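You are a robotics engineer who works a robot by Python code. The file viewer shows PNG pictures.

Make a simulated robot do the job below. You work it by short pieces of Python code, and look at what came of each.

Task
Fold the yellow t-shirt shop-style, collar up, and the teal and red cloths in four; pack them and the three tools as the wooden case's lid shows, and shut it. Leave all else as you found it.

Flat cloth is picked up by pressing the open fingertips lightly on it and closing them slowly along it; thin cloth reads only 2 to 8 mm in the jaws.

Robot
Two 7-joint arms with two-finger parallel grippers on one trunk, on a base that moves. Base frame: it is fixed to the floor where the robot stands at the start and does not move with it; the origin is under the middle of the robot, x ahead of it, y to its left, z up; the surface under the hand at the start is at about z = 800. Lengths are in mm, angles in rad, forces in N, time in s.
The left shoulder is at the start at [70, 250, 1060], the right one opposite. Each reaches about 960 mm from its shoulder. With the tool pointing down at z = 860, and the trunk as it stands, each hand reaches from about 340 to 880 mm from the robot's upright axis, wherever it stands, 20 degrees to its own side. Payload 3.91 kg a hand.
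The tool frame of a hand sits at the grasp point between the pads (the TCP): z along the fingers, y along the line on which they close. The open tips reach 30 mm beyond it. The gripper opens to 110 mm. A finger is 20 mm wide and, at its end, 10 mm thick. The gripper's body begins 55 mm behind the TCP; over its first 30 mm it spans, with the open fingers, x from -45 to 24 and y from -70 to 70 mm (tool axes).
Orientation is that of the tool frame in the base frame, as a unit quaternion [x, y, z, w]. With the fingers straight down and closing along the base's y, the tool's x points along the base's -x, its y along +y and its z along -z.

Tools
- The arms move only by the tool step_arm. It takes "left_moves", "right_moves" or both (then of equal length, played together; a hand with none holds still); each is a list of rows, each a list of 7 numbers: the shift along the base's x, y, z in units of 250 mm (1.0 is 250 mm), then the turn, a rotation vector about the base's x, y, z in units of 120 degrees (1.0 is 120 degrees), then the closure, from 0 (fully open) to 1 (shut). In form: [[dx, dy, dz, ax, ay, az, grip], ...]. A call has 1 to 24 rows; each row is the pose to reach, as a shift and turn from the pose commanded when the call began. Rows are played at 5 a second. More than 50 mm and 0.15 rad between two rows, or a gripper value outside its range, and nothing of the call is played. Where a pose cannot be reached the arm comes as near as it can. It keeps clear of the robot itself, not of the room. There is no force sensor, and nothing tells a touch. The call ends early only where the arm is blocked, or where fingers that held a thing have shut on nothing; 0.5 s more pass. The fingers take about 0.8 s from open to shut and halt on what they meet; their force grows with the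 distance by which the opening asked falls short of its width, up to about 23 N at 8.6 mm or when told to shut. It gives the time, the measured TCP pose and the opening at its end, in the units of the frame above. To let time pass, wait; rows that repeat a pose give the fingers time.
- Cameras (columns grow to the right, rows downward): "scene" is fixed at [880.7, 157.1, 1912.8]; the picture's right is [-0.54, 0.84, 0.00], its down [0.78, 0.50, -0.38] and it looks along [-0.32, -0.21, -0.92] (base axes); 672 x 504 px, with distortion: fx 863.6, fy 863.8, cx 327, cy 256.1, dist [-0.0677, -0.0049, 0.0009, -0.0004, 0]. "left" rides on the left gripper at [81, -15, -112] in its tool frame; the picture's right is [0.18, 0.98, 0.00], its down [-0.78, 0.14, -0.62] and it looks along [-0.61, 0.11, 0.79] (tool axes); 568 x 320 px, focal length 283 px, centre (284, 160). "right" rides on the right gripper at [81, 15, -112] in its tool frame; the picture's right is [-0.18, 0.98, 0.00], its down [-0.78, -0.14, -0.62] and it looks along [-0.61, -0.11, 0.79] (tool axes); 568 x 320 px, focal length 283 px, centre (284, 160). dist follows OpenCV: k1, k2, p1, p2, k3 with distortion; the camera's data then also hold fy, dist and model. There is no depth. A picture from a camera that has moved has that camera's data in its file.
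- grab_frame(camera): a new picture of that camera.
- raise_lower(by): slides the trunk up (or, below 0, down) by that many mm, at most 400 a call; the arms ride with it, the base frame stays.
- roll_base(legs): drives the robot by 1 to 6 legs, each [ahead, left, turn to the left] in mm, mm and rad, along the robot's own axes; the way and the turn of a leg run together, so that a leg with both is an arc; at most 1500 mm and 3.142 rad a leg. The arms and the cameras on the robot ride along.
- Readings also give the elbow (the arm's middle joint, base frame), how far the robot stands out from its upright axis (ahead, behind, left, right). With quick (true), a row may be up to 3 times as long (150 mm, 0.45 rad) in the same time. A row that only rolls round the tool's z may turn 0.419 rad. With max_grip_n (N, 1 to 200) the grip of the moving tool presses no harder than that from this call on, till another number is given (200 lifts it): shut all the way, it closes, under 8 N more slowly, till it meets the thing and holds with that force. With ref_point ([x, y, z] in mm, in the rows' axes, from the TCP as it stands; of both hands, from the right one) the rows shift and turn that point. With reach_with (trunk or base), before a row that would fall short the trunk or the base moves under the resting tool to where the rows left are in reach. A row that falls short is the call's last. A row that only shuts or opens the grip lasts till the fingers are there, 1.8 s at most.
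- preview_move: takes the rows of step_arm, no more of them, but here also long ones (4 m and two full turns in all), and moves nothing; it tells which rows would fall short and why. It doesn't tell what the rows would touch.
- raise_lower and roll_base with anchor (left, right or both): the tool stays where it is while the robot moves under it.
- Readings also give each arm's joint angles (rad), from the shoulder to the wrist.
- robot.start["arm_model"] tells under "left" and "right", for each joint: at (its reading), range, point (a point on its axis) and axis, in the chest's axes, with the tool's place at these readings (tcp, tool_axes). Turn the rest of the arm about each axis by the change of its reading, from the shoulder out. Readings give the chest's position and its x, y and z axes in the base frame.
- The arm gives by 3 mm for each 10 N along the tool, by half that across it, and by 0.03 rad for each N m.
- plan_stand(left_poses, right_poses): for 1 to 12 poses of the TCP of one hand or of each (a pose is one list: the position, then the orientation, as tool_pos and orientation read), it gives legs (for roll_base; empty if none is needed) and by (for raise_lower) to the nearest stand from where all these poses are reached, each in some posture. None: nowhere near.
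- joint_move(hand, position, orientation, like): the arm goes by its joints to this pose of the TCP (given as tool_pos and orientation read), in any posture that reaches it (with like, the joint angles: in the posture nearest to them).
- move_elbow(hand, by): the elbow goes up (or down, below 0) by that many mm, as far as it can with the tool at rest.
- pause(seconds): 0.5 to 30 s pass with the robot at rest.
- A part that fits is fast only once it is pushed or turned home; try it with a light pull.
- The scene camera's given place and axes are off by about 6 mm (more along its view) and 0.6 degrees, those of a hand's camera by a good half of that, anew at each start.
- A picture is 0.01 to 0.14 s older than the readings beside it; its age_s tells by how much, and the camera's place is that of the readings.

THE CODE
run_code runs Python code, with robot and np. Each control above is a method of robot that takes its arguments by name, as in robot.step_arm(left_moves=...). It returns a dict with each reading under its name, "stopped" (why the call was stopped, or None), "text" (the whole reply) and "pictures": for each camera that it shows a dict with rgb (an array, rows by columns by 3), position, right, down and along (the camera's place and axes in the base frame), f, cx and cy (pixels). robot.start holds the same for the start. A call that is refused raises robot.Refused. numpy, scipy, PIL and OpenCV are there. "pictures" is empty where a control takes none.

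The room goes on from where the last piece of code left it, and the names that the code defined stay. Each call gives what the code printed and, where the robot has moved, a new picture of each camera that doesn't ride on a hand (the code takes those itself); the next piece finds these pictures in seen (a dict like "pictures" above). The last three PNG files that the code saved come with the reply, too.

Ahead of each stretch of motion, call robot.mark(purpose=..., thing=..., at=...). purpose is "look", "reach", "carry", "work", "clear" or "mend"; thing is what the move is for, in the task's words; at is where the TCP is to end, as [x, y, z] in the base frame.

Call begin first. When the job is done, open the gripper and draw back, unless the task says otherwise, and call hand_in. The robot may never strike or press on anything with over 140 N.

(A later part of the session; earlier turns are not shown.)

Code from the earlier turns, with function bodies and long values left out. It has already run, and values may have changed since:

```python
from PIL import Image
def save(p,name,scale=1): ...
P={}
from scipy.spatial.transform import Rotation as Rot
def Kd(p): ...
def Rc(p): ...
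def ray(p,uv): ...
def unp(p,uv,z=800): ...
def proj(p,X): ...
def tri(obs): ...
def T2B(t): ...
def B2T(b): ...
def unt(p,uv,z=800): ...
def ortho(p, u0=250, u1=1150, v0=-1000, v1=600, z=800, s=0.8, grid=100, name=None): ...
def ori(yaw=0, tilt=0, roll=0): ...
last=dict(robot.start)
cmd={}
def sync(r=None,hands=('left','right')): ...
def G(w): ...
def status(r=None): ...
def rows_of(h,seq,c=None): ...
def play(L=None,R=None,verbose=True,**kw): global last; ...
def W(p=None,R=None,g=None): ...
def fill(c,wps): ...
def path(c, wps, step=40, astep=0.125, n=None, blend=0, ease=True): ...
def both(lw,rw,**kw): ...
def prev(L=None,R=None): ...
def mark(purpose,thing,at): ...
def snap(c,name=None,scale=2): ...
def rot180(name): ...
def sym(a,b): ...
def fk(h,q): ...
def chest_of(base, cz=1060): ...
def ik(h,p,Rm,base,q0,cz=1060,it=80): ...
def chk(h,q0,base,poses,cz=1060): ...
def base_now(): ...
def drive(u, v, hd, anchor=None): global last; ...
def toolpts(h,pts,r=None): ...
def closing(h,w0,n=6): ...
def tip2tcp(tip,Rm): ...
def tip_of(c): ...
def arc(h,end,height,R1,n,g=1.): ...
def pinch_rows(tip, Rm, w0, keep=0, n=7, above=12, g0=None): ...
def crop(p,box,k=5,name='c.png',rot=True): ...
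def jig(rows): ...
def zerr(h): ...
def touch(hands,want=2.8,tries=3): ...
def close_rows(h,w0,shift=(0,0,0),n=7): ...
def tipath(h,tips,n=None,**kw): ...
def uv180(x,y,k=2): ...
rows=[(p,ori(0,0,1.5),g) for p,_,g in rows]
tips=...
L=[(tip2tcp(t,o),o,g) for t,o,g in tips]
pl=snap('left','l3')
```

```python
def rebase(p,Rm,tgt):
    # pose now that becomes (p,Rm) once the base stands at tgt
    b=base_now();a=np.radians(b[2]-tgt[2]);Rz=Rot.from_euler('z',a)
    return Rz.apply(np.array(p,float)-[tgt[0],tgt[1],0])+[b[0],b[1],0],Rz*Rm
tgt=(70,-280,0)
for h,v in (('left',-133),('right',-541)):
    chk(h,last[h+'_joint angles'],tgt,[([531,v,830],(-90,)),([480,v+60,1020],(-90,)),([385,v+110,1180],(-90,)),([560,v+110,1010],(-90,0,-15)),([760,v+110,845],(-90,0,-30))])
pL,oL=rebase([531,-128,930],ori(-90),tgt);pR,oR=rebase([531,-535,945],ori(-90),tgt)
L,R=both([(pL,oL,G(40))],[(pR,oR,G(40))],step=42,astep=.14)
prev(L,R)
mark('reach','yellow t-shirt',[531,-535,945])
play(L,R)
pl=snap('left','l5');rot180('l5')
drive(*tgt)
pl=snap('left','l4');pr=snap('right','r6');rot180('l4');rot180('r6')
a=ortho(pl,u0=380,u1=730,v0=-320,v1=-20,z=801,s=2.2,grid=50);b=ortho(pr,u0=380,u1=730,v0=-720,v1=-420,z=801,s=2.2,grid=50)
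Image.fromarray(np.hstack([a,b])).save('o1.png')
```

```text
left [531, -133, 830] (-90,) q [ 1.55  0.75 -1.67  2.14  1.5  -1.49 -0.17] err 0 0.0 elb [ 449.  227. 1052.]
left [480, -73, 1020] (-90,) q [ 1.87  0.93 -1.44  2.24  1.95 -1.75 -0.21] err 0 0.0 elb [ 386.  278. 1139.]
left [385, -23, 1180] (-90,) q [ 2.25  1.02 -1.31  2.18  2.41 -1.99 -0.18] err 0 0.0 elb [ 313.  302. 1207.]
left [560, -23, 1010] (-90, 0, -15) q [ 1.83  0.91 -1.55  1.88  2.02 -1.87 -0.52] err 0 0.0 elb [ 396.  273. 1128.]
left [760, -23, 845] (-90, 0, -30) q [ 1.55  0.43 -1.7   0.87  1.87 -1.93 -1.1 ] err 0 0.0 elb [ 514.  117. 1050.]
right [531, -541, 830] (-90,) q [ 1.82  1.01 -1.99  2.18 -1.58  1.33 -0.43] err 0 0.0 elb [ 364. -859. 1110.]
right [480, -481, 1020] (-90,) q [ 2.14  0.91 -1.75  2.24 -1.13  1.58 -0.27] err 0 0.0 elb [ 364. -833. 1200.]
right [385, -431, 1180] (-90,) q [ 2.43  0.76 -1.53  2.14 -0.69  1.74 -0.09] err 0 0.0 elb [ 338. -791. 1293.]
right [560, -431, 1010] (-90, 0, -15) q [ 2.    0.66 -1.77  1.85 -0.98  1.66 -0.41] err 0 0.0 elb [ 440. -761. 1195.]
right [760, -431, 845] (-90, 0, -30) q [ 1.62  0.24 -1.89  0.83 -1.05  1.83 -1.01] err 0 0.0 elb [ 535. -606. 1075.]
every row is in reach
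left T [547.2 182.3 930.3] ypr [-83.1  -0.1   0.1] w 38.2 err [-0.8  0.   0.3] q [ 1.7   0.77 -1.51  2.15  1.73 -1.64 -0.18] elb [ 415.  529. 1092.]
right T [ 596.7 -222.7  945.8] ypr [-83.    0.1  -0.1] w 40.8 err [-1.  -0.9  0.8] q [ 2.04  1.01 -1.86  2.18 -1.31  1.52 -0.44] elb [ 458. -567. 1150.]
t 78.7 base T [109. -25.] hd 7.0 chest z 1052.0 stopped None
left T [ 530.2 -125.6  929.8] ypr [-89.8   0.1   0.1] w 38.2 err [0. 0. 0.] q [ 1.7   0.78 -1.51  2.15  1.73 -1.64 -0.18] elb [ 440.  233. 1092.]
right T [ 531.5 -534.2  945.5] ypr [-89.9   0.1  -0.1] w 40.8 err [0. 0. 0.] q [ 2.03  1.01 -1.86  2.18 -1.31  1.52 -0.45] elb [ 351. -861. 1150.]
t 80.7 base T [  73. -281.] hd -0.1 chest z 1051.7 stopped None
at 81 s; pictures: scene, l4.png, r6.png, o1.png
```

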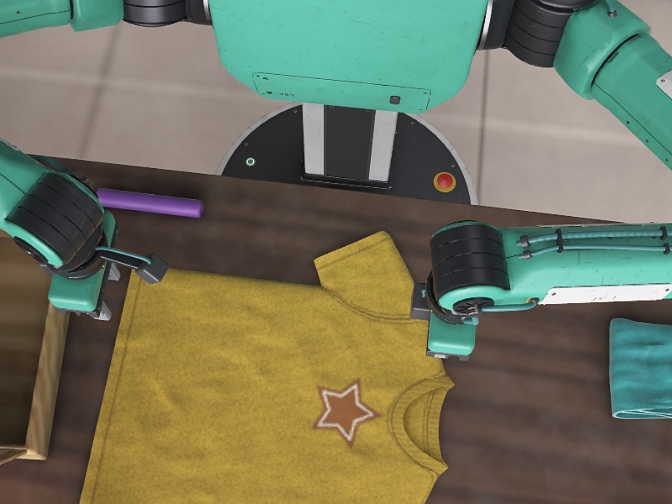

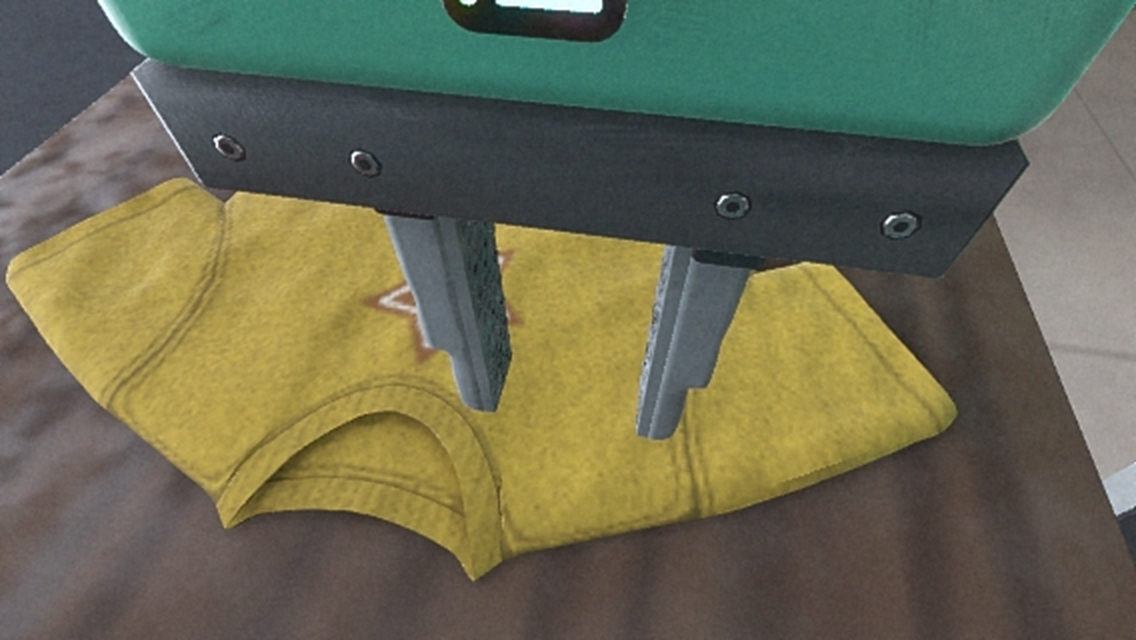

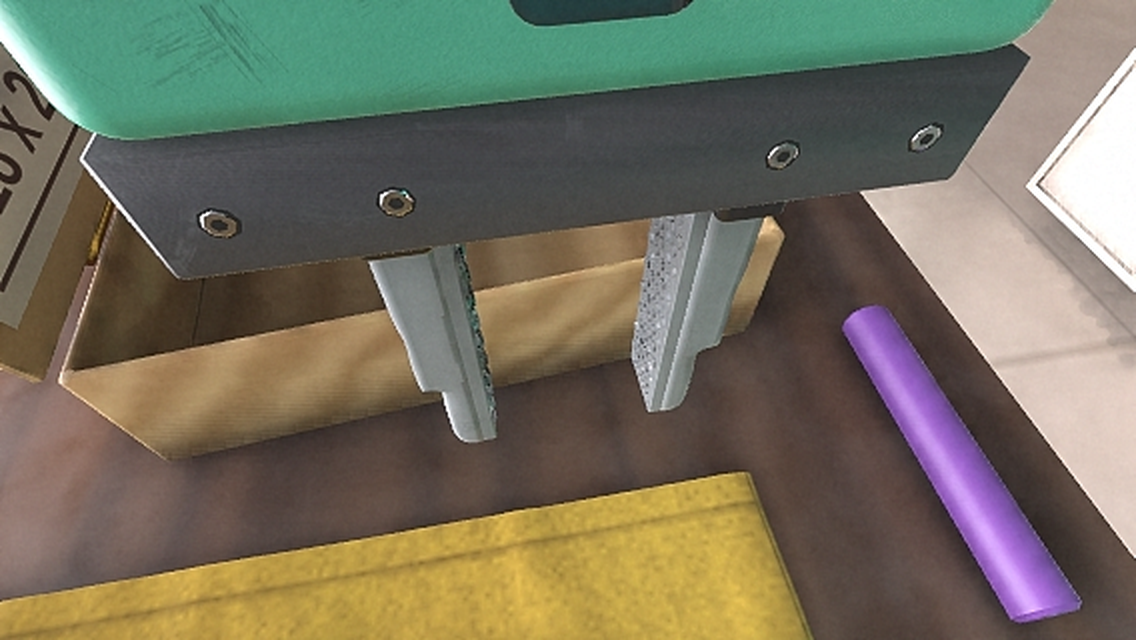

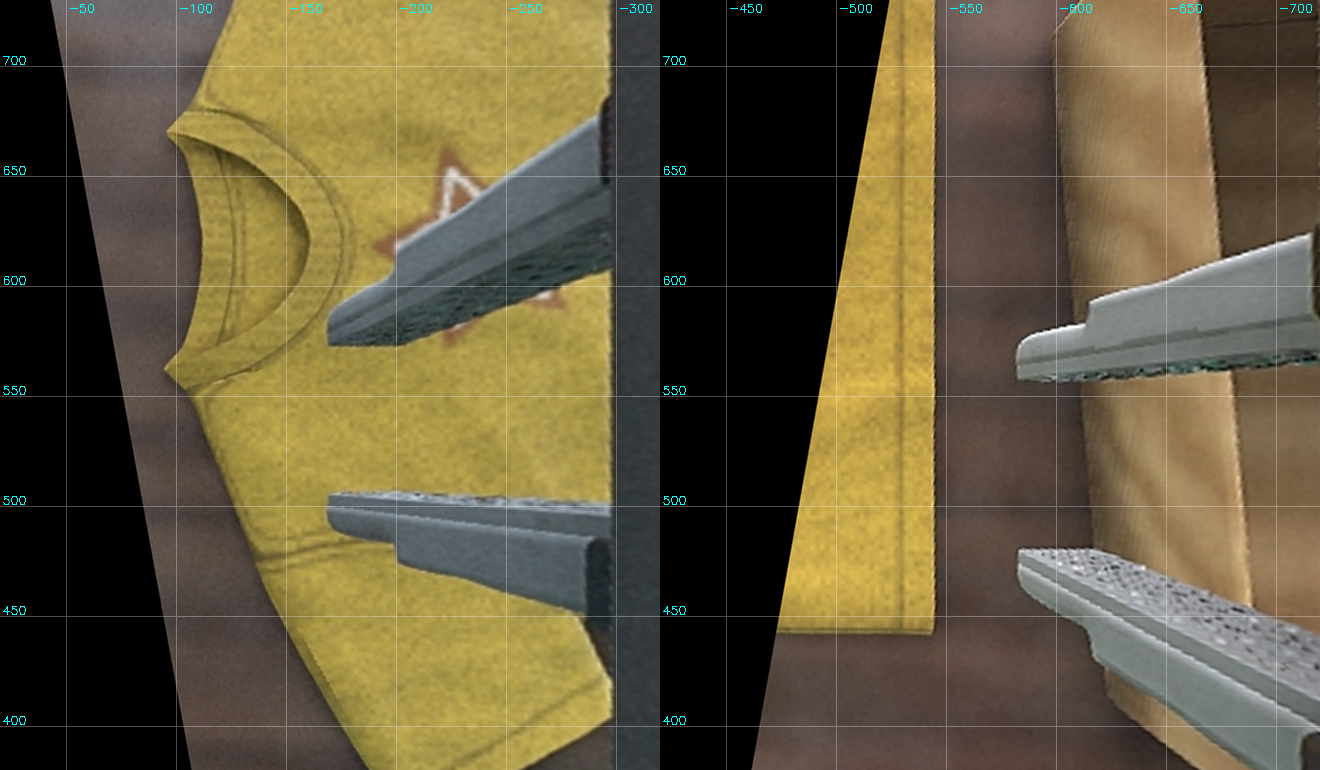

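```python
o=ori(-90)
mark('reach','yellow t-shirt',[523,-529,828])
L,R=both([([528,-136,845],o,G(46))],[([523,-529,845],o,G(46))],n=3)
L+=[W([528,-136,z],o,G(46)) for z in (835,828.5)];R+=[W([523,-529,z],o,G(46)) for z in (835,827.5)]
play(L,R,verbose=False);touch(['left','right'])
mark('work','yellow t-shirt',[523,-529,828])
play(close_rows('left',46,(0,0,-0.7),n=8),close_rows('right',46,(0,0,-0.7),n=8))
pl=snap('left','l4');pr=snap('right','r6');rot180('l4');rot180('r6')
```

```text
touch {'left': (831.0, np.float64(2.5)), 'right': (829.1, np.float64(2.8))}
left T [ 527.3 -137.6  831. ] ypr [-90.2   0.1   0.2] w 6.1 err [-0.7 -1.6  3.2] q [ 1.55  0.75 -1.64  2.17  1.51 -1.51 -0.15] elb [ 449.  225. 1046.]
right T [ 521.8 -530.3  829.1] ypr [-90.1  -0.1   0.2] w 7.2 err [-1.2 -1.3  3.5] q [ 1.84  1.   -1.98  2.23 -1.57  1.33 -0.36] elb [ 370. -858. 1106.]
t 91.5 base T [  73. -281.] hd -0.1 chest z 1052.1 stopped None
at 92 s; pictures: scene, l4.png, r6.png
```

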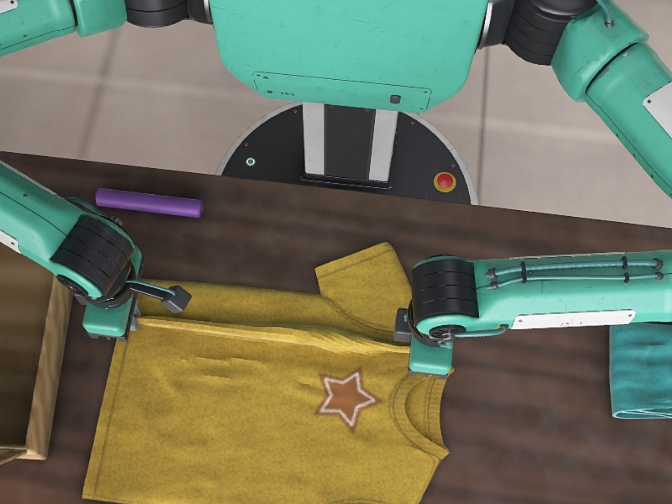

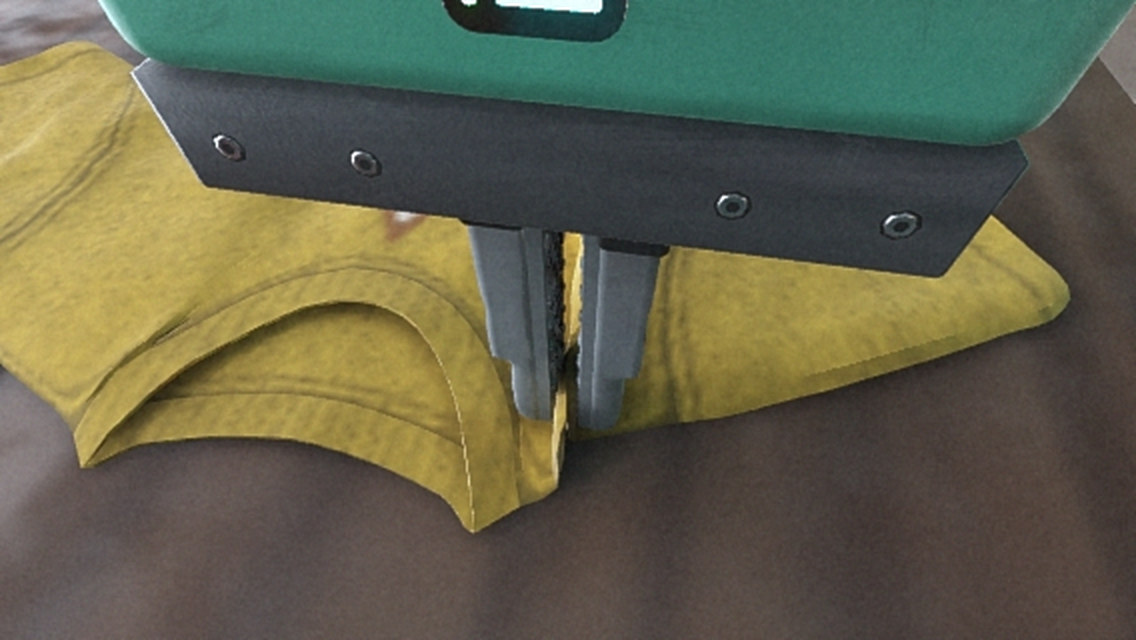

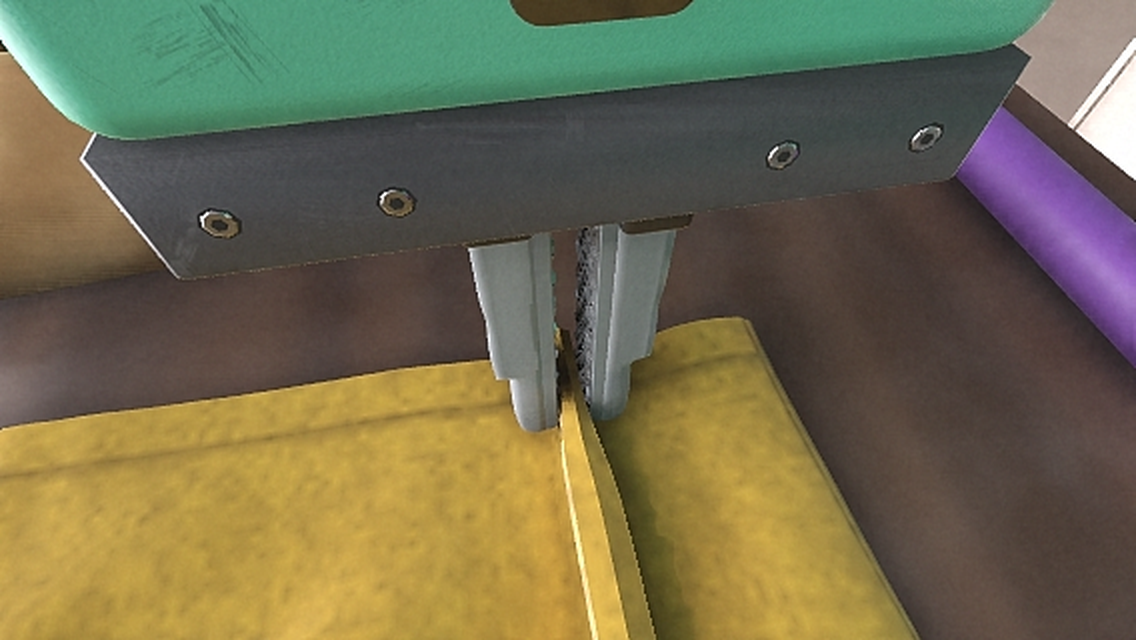

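```python
o=ori(-90)
L,R=both([([526,-133,990],o),([470,-80,1100],o),([392,-24,1180],o)],[([524,-529,990],o),([470,-476,1100],o),([392,-420,1180],o)],step=34,blend=40)
print(len(L));prev(L,R)
```

```text
14
every row is in reach
at 92 s; pictures: scene
```

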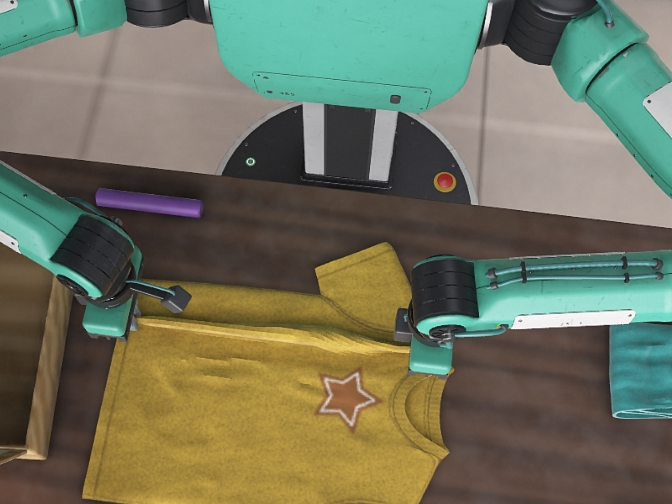

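```python
mark('work','yellow t-shirt',[392,-420,1180])
play(L,R)
pl=snap('left','l4');pr=snap('right','r6');rot180('l4');rot180('r6')
```

```text
left T [ 392.   -25.2 1180.8] ypr [-90.2  -0.2   0. ] w 3.7 err [ 0.  -1.2  0.8] q [ 2.28  1.01 -1.32  2.15  2.42 -2.   -0.19] elb [ 314.  296. 1204.]
right T [ 392.2 -420.9 1180.2] ypr [-89.9  -0.3   0.1] w 3.5 err [ 0.2 -0.9  0.2] q [ 2.46  0.72 -1.54  2.1  -0.67  1.73 -0.1 ] elb [ 339. -782. 1296.]
t 94.9 base T [  73. -281.] hd -0.1 chest z 1051.4 stopped None
at 96 s; pictures: scene, l4.png, r6.png
```

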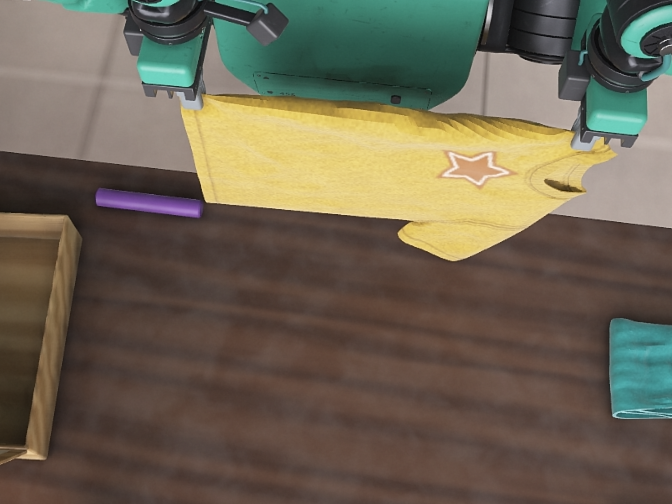

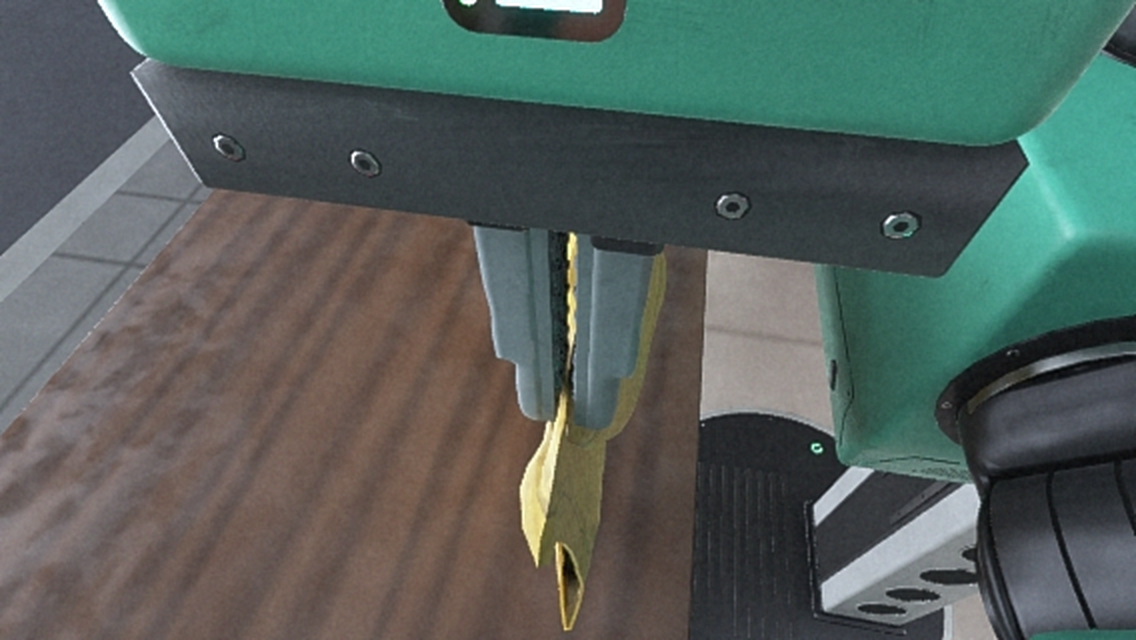

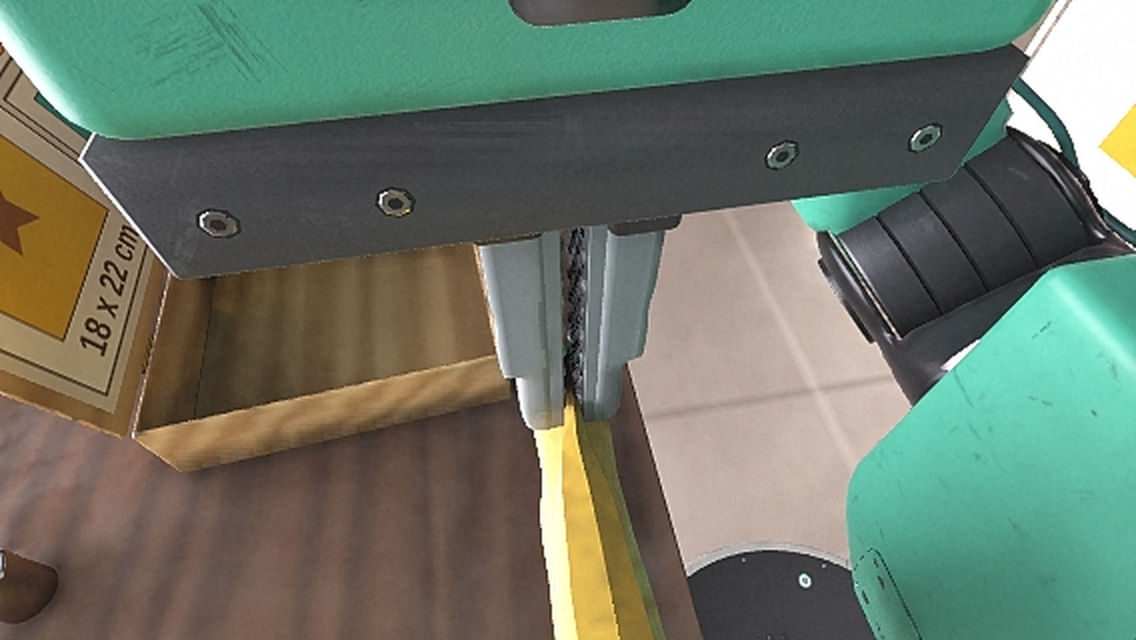

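```python
s=seen['scene']
def on_u(p,uv,u):
    v=B2T(ray(p,uv)[0]);o=B2T(p['position']);return o+v*(u-o[0])/v[0]
print(on_u(s,(455,260),394).round(0),on_u(s,(206,203),394).round(0),on_u(s,(405,222),394).round(0))
def lay(v,h):
    return tipath(h,[([425,v,1122],ori(-90),1.),([580,v,970],ori(-90,0,-10),1.),([700,v,858],ori(-90,0,-24),1.),([744,v,816],ori(-90,0,-30),1.)],n=18)
L=lay(-24,'left');R=lay(-420,'right')
prev(L,R)
mark('work','yellow t-shirt',R[-1][0])
play(L,R)
pl=snap('left','l4');pr=snap('right','r6');rot180('l4');rot180('r6')
```

```text
[ 394. -122.  811.] [ 394. -459.  901.] [ 394. -200.  914.]
every row is in reach
left T [758.7 -25.  841.7] ypr [-90.2  -0.2 -30. ] w 3.7 err [-0.3 -1.  -0.3] q [ 1.56  0.45 -1.69  0.93  1.87 -1.93 -1.07] elb [ 511.  123. 1047.]
right T [ 758.1 -420.6  841.7] ypr [-90.    0.1 -29.9] w 3.5 err [-0.9 -0.6 -0.3] q [ 1.64  0.24 -1.89  0.87 -1.03  1.82 -0.96] elb [ 535. -610. 1074.]
t 101.8 base T [  73. -281.] hd -0.1 chest z 1052.5 stopped None
at 102 s; pictures: scene, l4.png, r6.png
```

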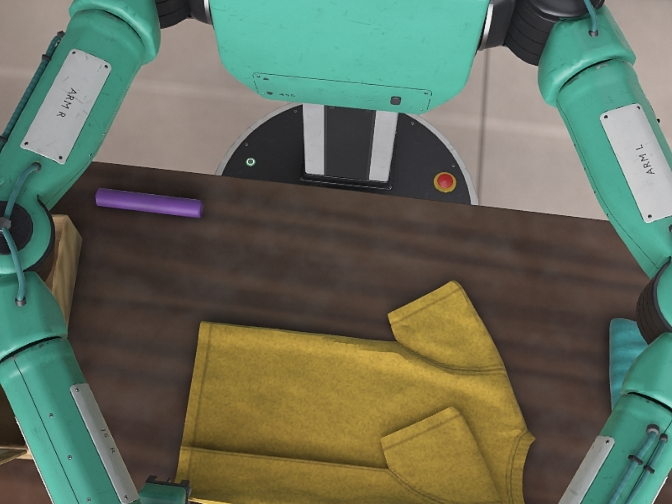

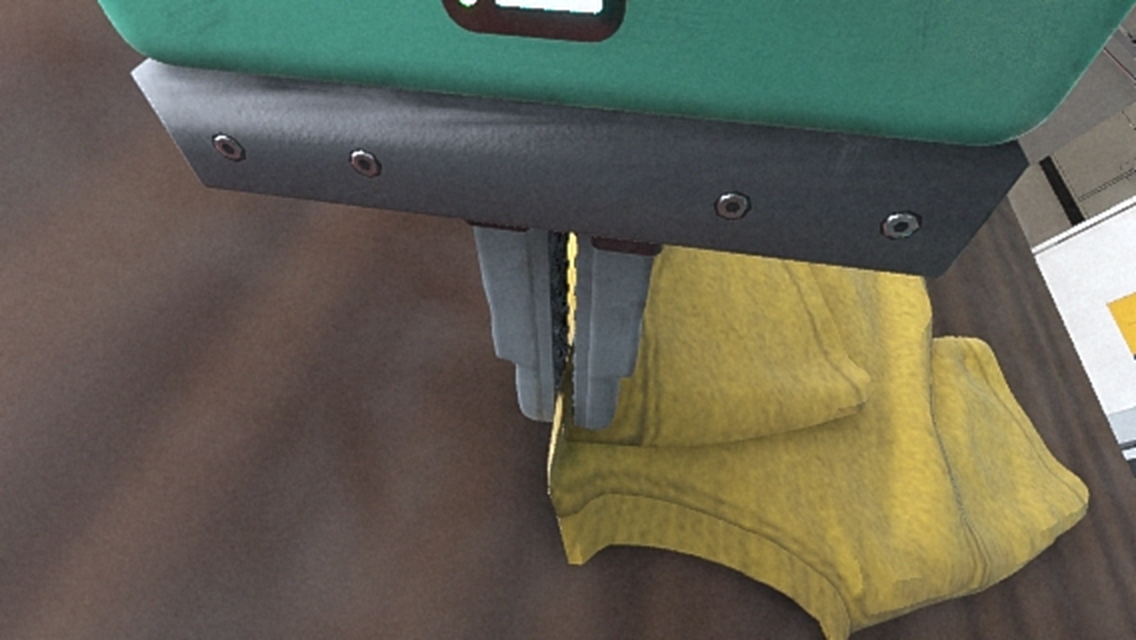

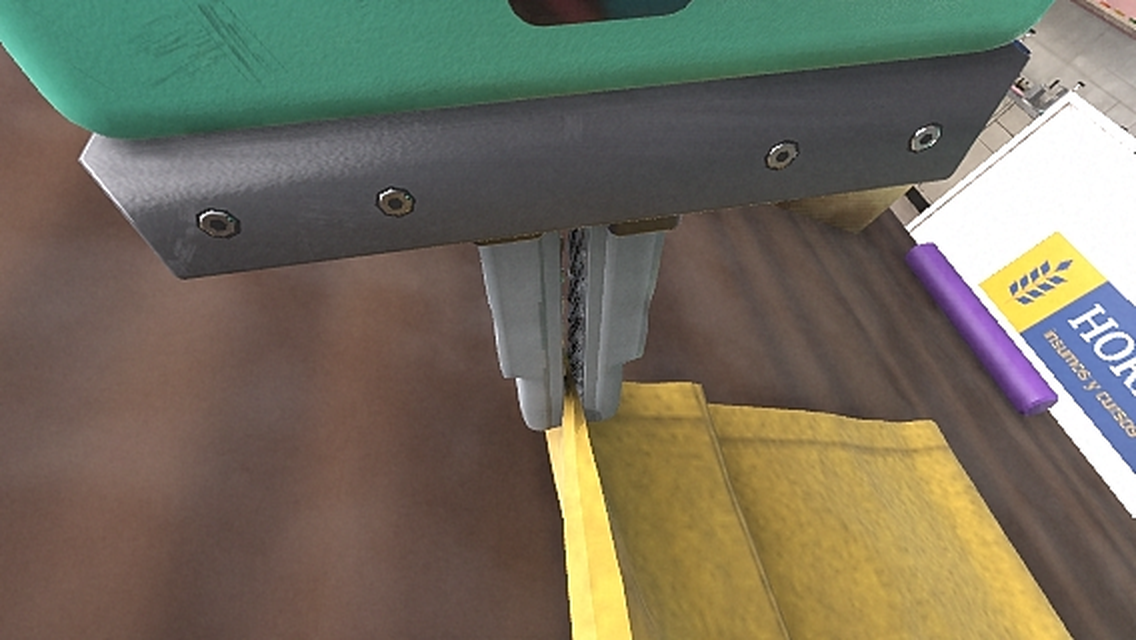

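```python
def rel(h,v):
    t=[([745,v,818],ori(-90,0,-28),G(16)),([748,v,822],ori(-90,0,-22),G(36)),([752,v,838],ori(-90,0,-16),G(44)),([745,v,865],ori(-90,0,-9),G(44))]
    return [(tip2tcp(a,o),o,g) for a,o,g in t]
L=rel('left',-24);R=rel('right',-420)
L+=path(L[-1],[([660,-30,935],ori(-90),G(40))],n=4,ease=False);R+=path(R[-1],[([660,-425,935],ori(-90),G(40))],n=4,ease=False)
mark('clear','yellow t-shirt',R[-1][0])
play(L,R)
pl=snap('left','l4');pr=snap('right','r6');rot180('l4');rot180('r6')
sc=snap('scene');P['s2']=sc
a=ortho(pl,u0=380,u1=830,v0=-280,v1=60,z=803,s=1.6,grid=50);b=ortho(pr,u0=380,u1=830,v0=-560,v1=-300,z=803,s=1.6,grid=50)
c=ortho(sc,u0=380,u1=830,v0=-540,v1=60,z=803,s=1.6,grid=50)
Image.fromarray(np.vstack([np.hstack([a,b]),c])).save('o1.png')
```

```text
left T [659.6 -30.6 934.4] ypr [-90.    0.    0.2] w 40.6 err [-0.4 -0.6 -0.6] q [ 1.76  0.85 -1.63  1.78  1.7  -1.62 -0.64] elb [ 418.  253. 1103.]
right T [ 658.9 -426.2  934.5] ypr [-89.9  -0.2   0. ] w 41.0 err [-1.1 -1.2 -0.5] q [ 1.96  0.59 -1.89  1.74 -1.27  1.42 -0.5 ] elb [ 463. -741. 1174.]
t 104.1 base T [  73. -281.] hd -0.1 chest z 1052.0 stopped None
at 104 s; pictures: scene, l4.png, r6.png, o1.png
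```

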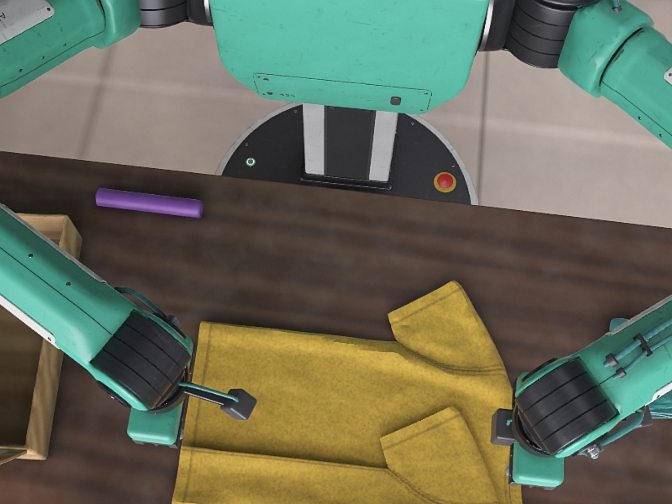

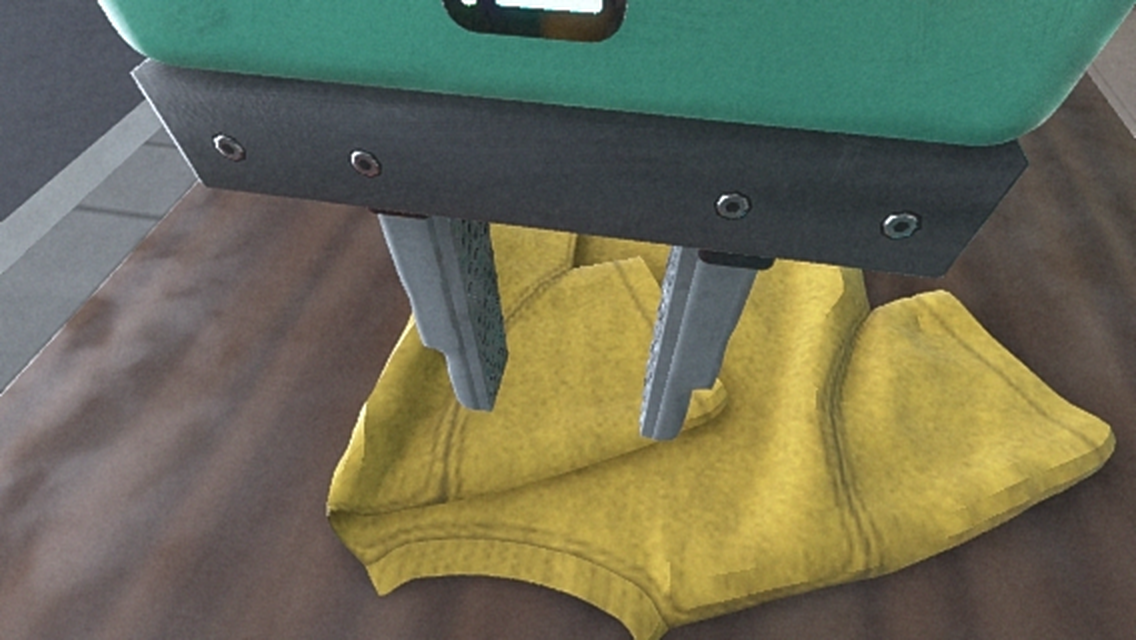

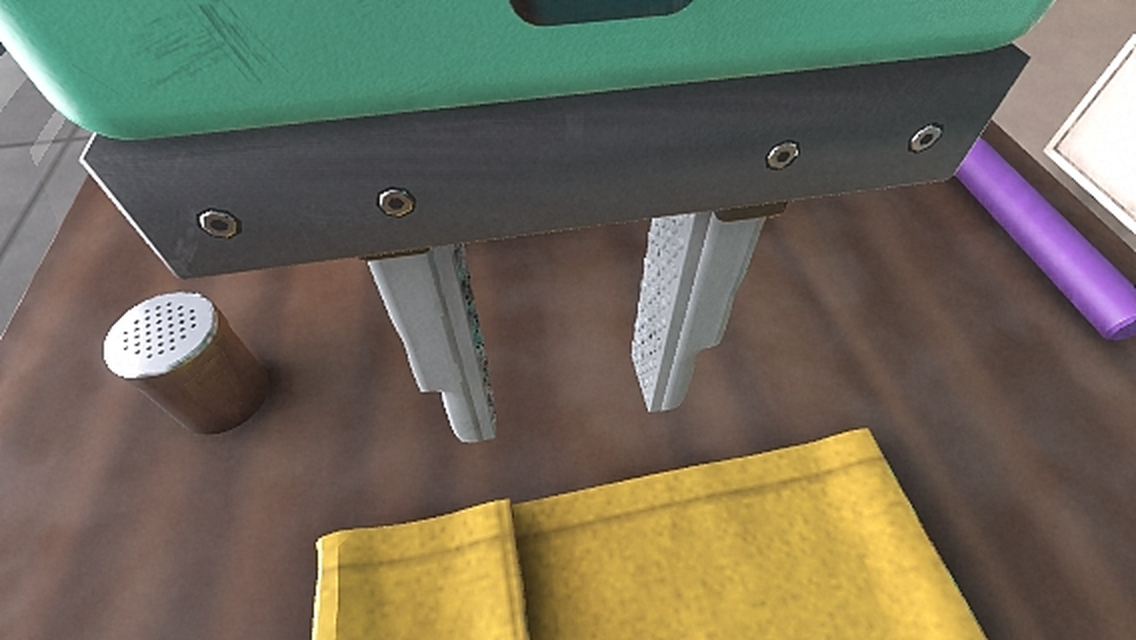

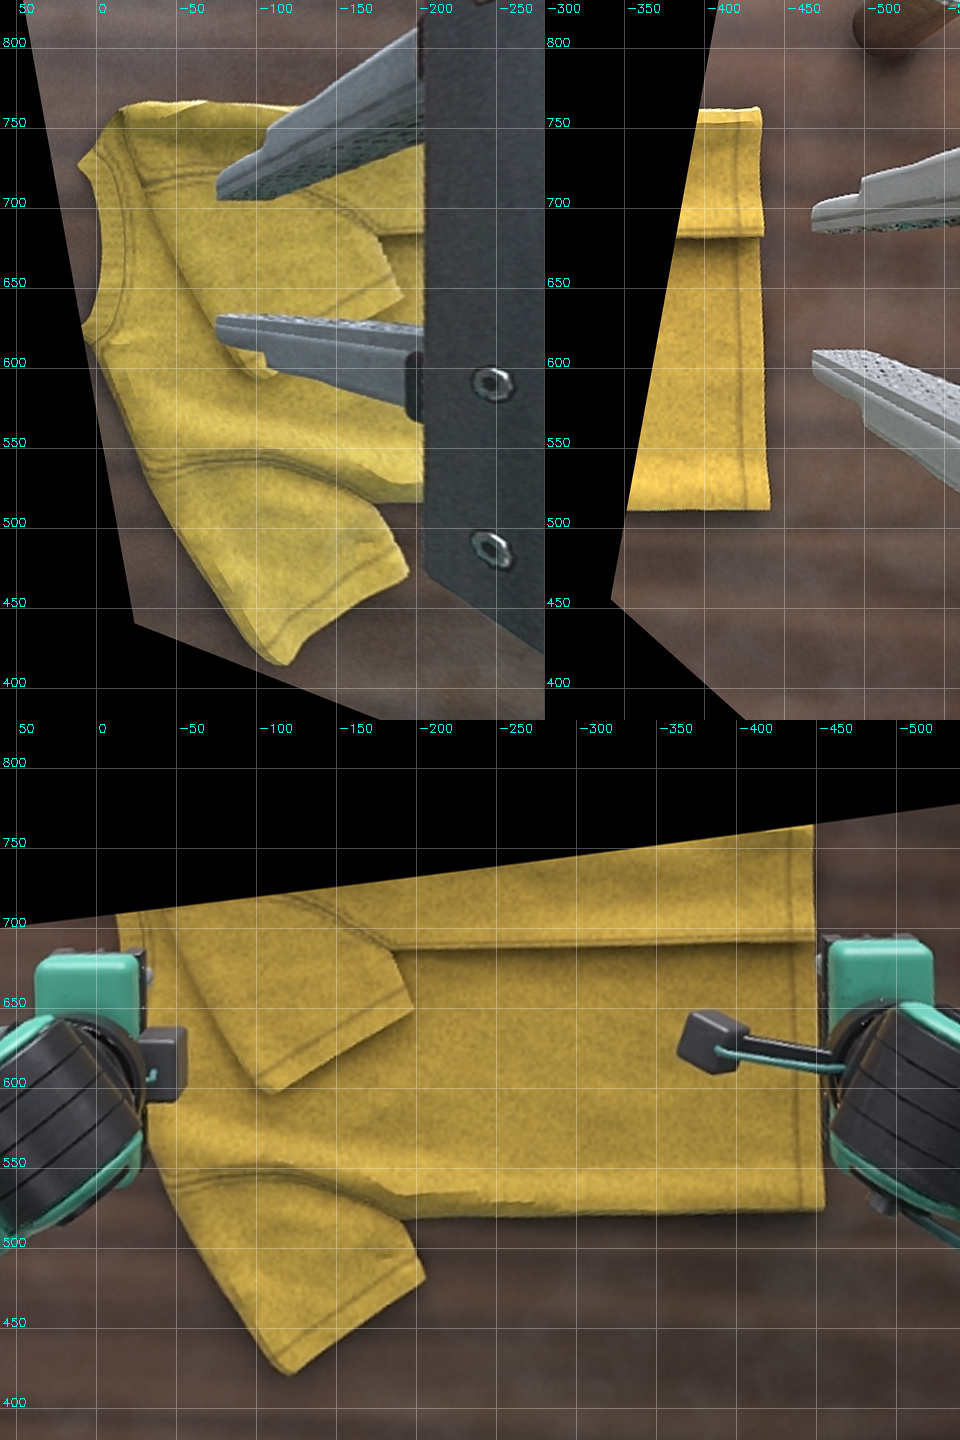

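```python
o=ori(-90)
mark('reach','yellow t-shirt',[530,-422,828])
L,R=both([([470,-110,900],o,G(36)),([446,-120,850],o,G(36))],[([540,-422,895],o,G(34)),([530,-422,850],o,G(34))],step=42,blend=20)
L+=[W([446,-120,z],o,G(36)) for z in (836,828.5)];R+=[W([530,-422,z],o,G(34)) for z in (835,826.5)]
play(L,R,verbose=False);touch(['left','right'])
pl=snap('left','l4');pr=snap('right','r6');rot180('l4');rot180('r6')
```

```text
touch {'left': (831.2, np.float64(2.7)), 'right': (828.1, np.float64(2.8))}
at 107 s; pictures: scene, l4.png, r6.png
```

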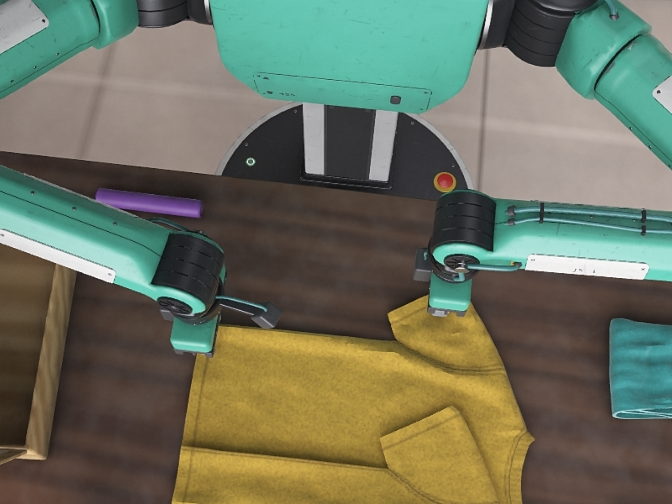

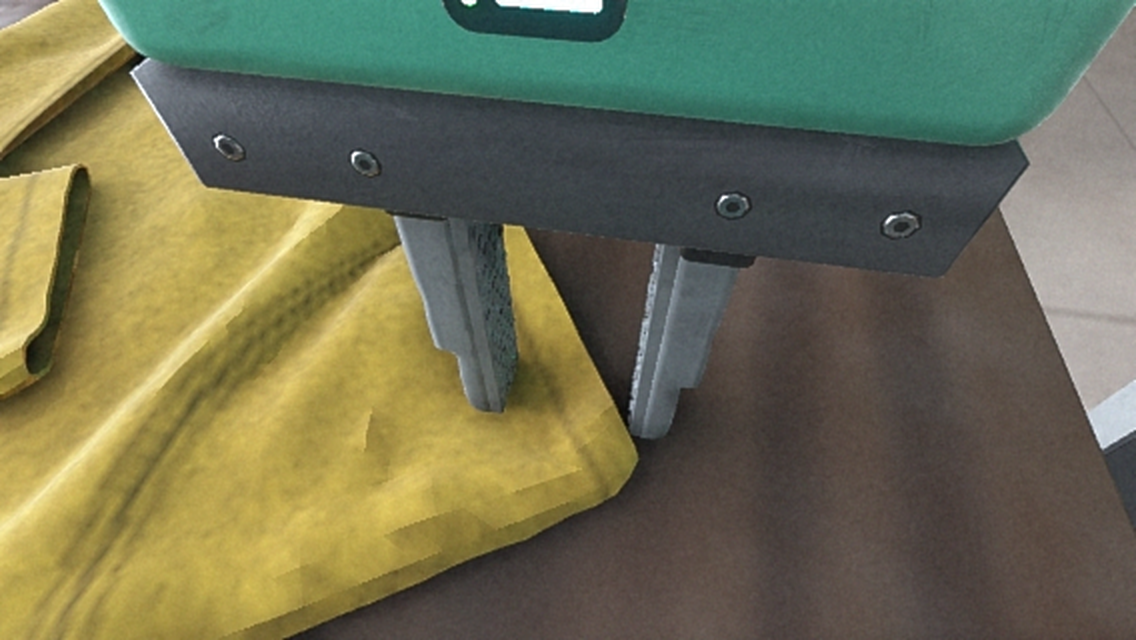

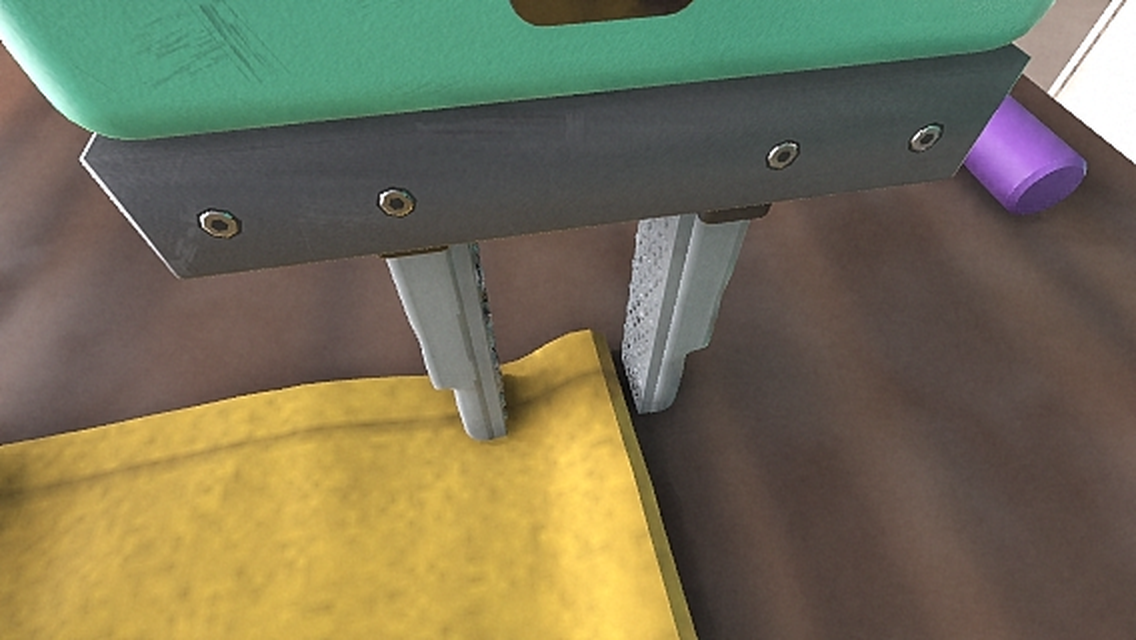

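```python
mark('work','yellow t-shirt',[542,-422,826])
play(close_rows('left',36,(12,0,0)),close_rows('right',34,(12,0,0)))
pl=snap('left','l4');pr=snap('right','r6');rot180('l4');rot180('r6')
```

```text
left T [ 456.1 -121.   831.2] ypr [-90.1  -0.    0.3] w 2.2 err [-1.9 -1.   2.7] q [ 1.64  0.82 -1.75  2.38  1.5  -1.45 -0.01] elb [ 429.  246. 1069.]
right T [ 540.5 -422.7  828.6] ypr [-90.1   0.1   0.1] w 5.0 err [-1.5 -0.7  3.3] q [ 1.87  0.66 -2.01  2.12 -1.5   1.23 -0.17] elb [ 458. -763. 1141.]
t 108.7 base T [  73. -281.] hd -0.1 chest z 1052.2 stopped None
at 109 s; pictures: scene, l4.png, r6.png
```

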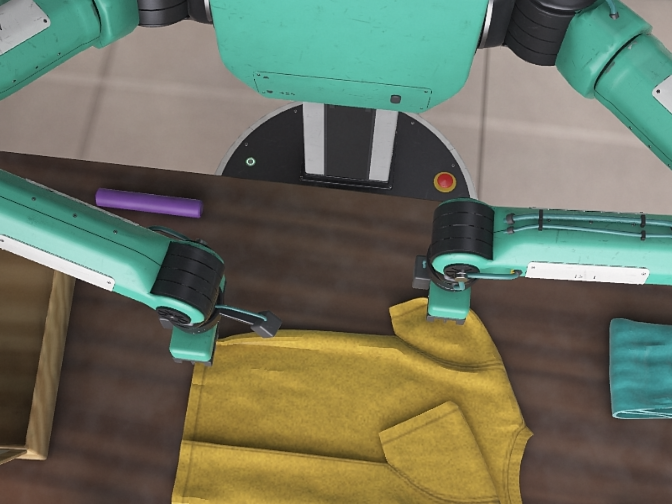

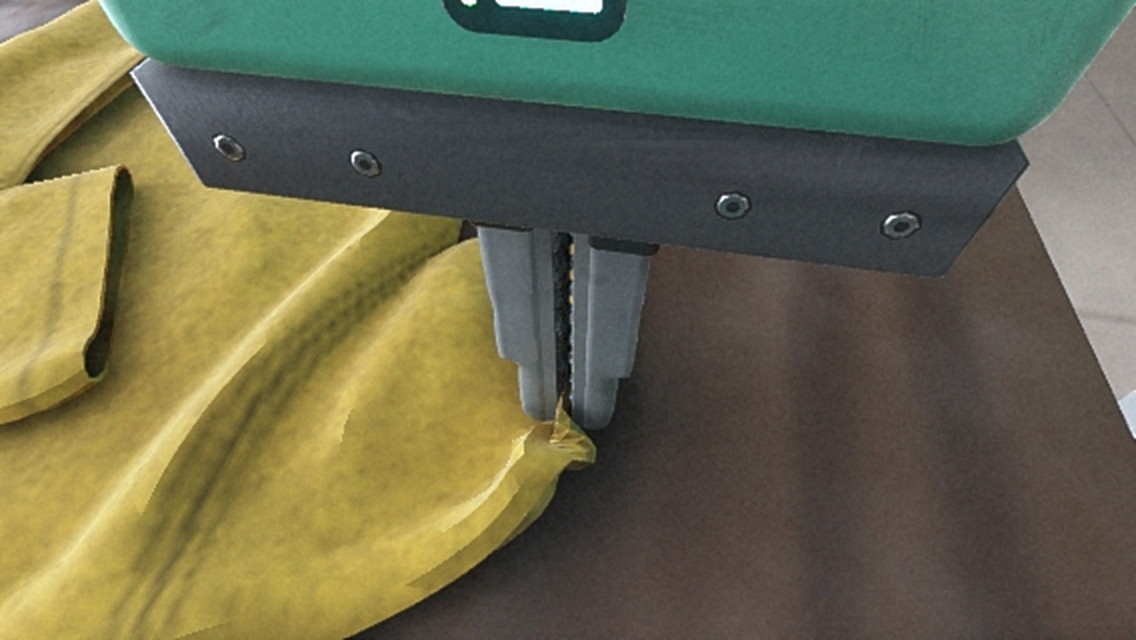

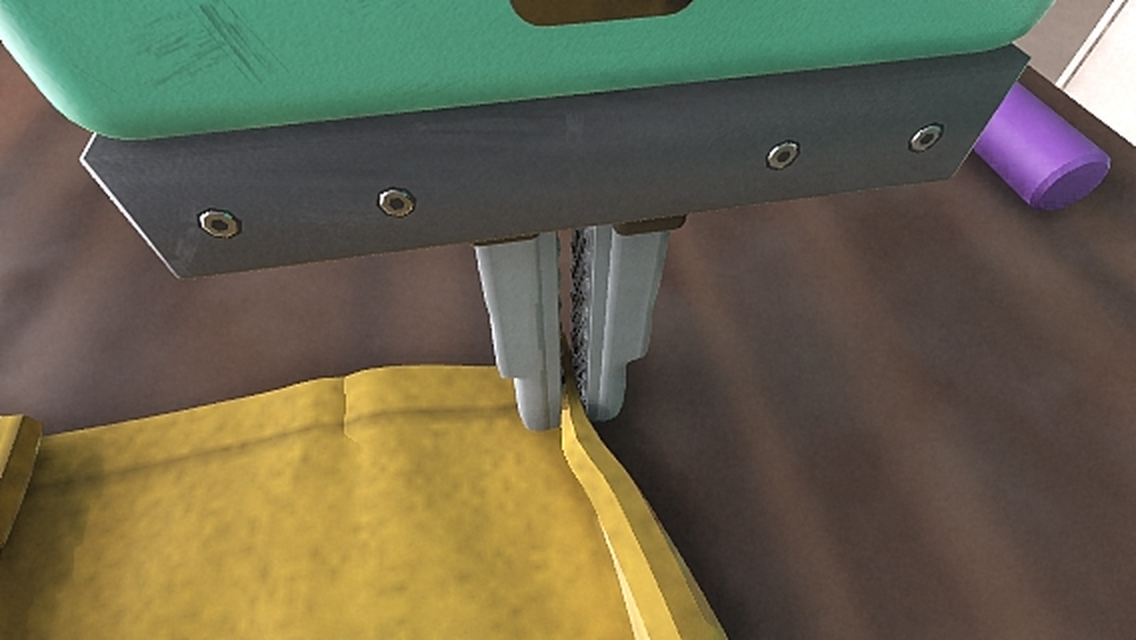

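```python
L=arc('left',[692,-121,826],88,ori(-90,0,-25),13);R=arc('right',[601,-422,814],20,ori(-90,0,-25),13)
prev(L,R)
mark('work','yellow t-shirt',L[-1][0])
play(L,R)
pl=snap('left','l4');pr=snap('right','r6');rot180('l4');rot180('r6')
sc=snap('scene')
a=ortho(pl,u0=480,u1=830,v0=-280,v1=60,z=806,s=1.6,grid=50);b=ortho(pr,u0=480,u1=830,v0=-560,v1=-300,z=806,s=1.6,grid=50)
c=ortho(sc,u0=480,u1=830,v0=-540,v1=60,z=806,s=1.6,grid=50)
Image.fromarray(np.vstack([np.hstack([a,b]),c])).save('o1.png')
```

```text
every row is in reach
left T [ 704.3 -122.7  853.4] ypr [-90.2  -0.1 -24.9] w 2.1 err [-0.3 -1.7  0.2] q [ 1.61  0.46 -1.7   1.27  1.94 -1.78 -0.75] elb [ 509.  128. 1063.]
right T [ 612.7 -423.1  840.2] ypr [-90.2   0.  -24.9] w 4.3 err [-0.9 -1.1 -1. ] q [ 1.77  0.54 -1.94  1.63 -1.04  1.52 -0.59] elb [ 491. -722. 1115.]
t 111.8 base T [  73. -281.] hd -0.1 chest z 1052.0 stopped None
at 112 s; pictures: scene, l4.png, r6.png, o1.png
```

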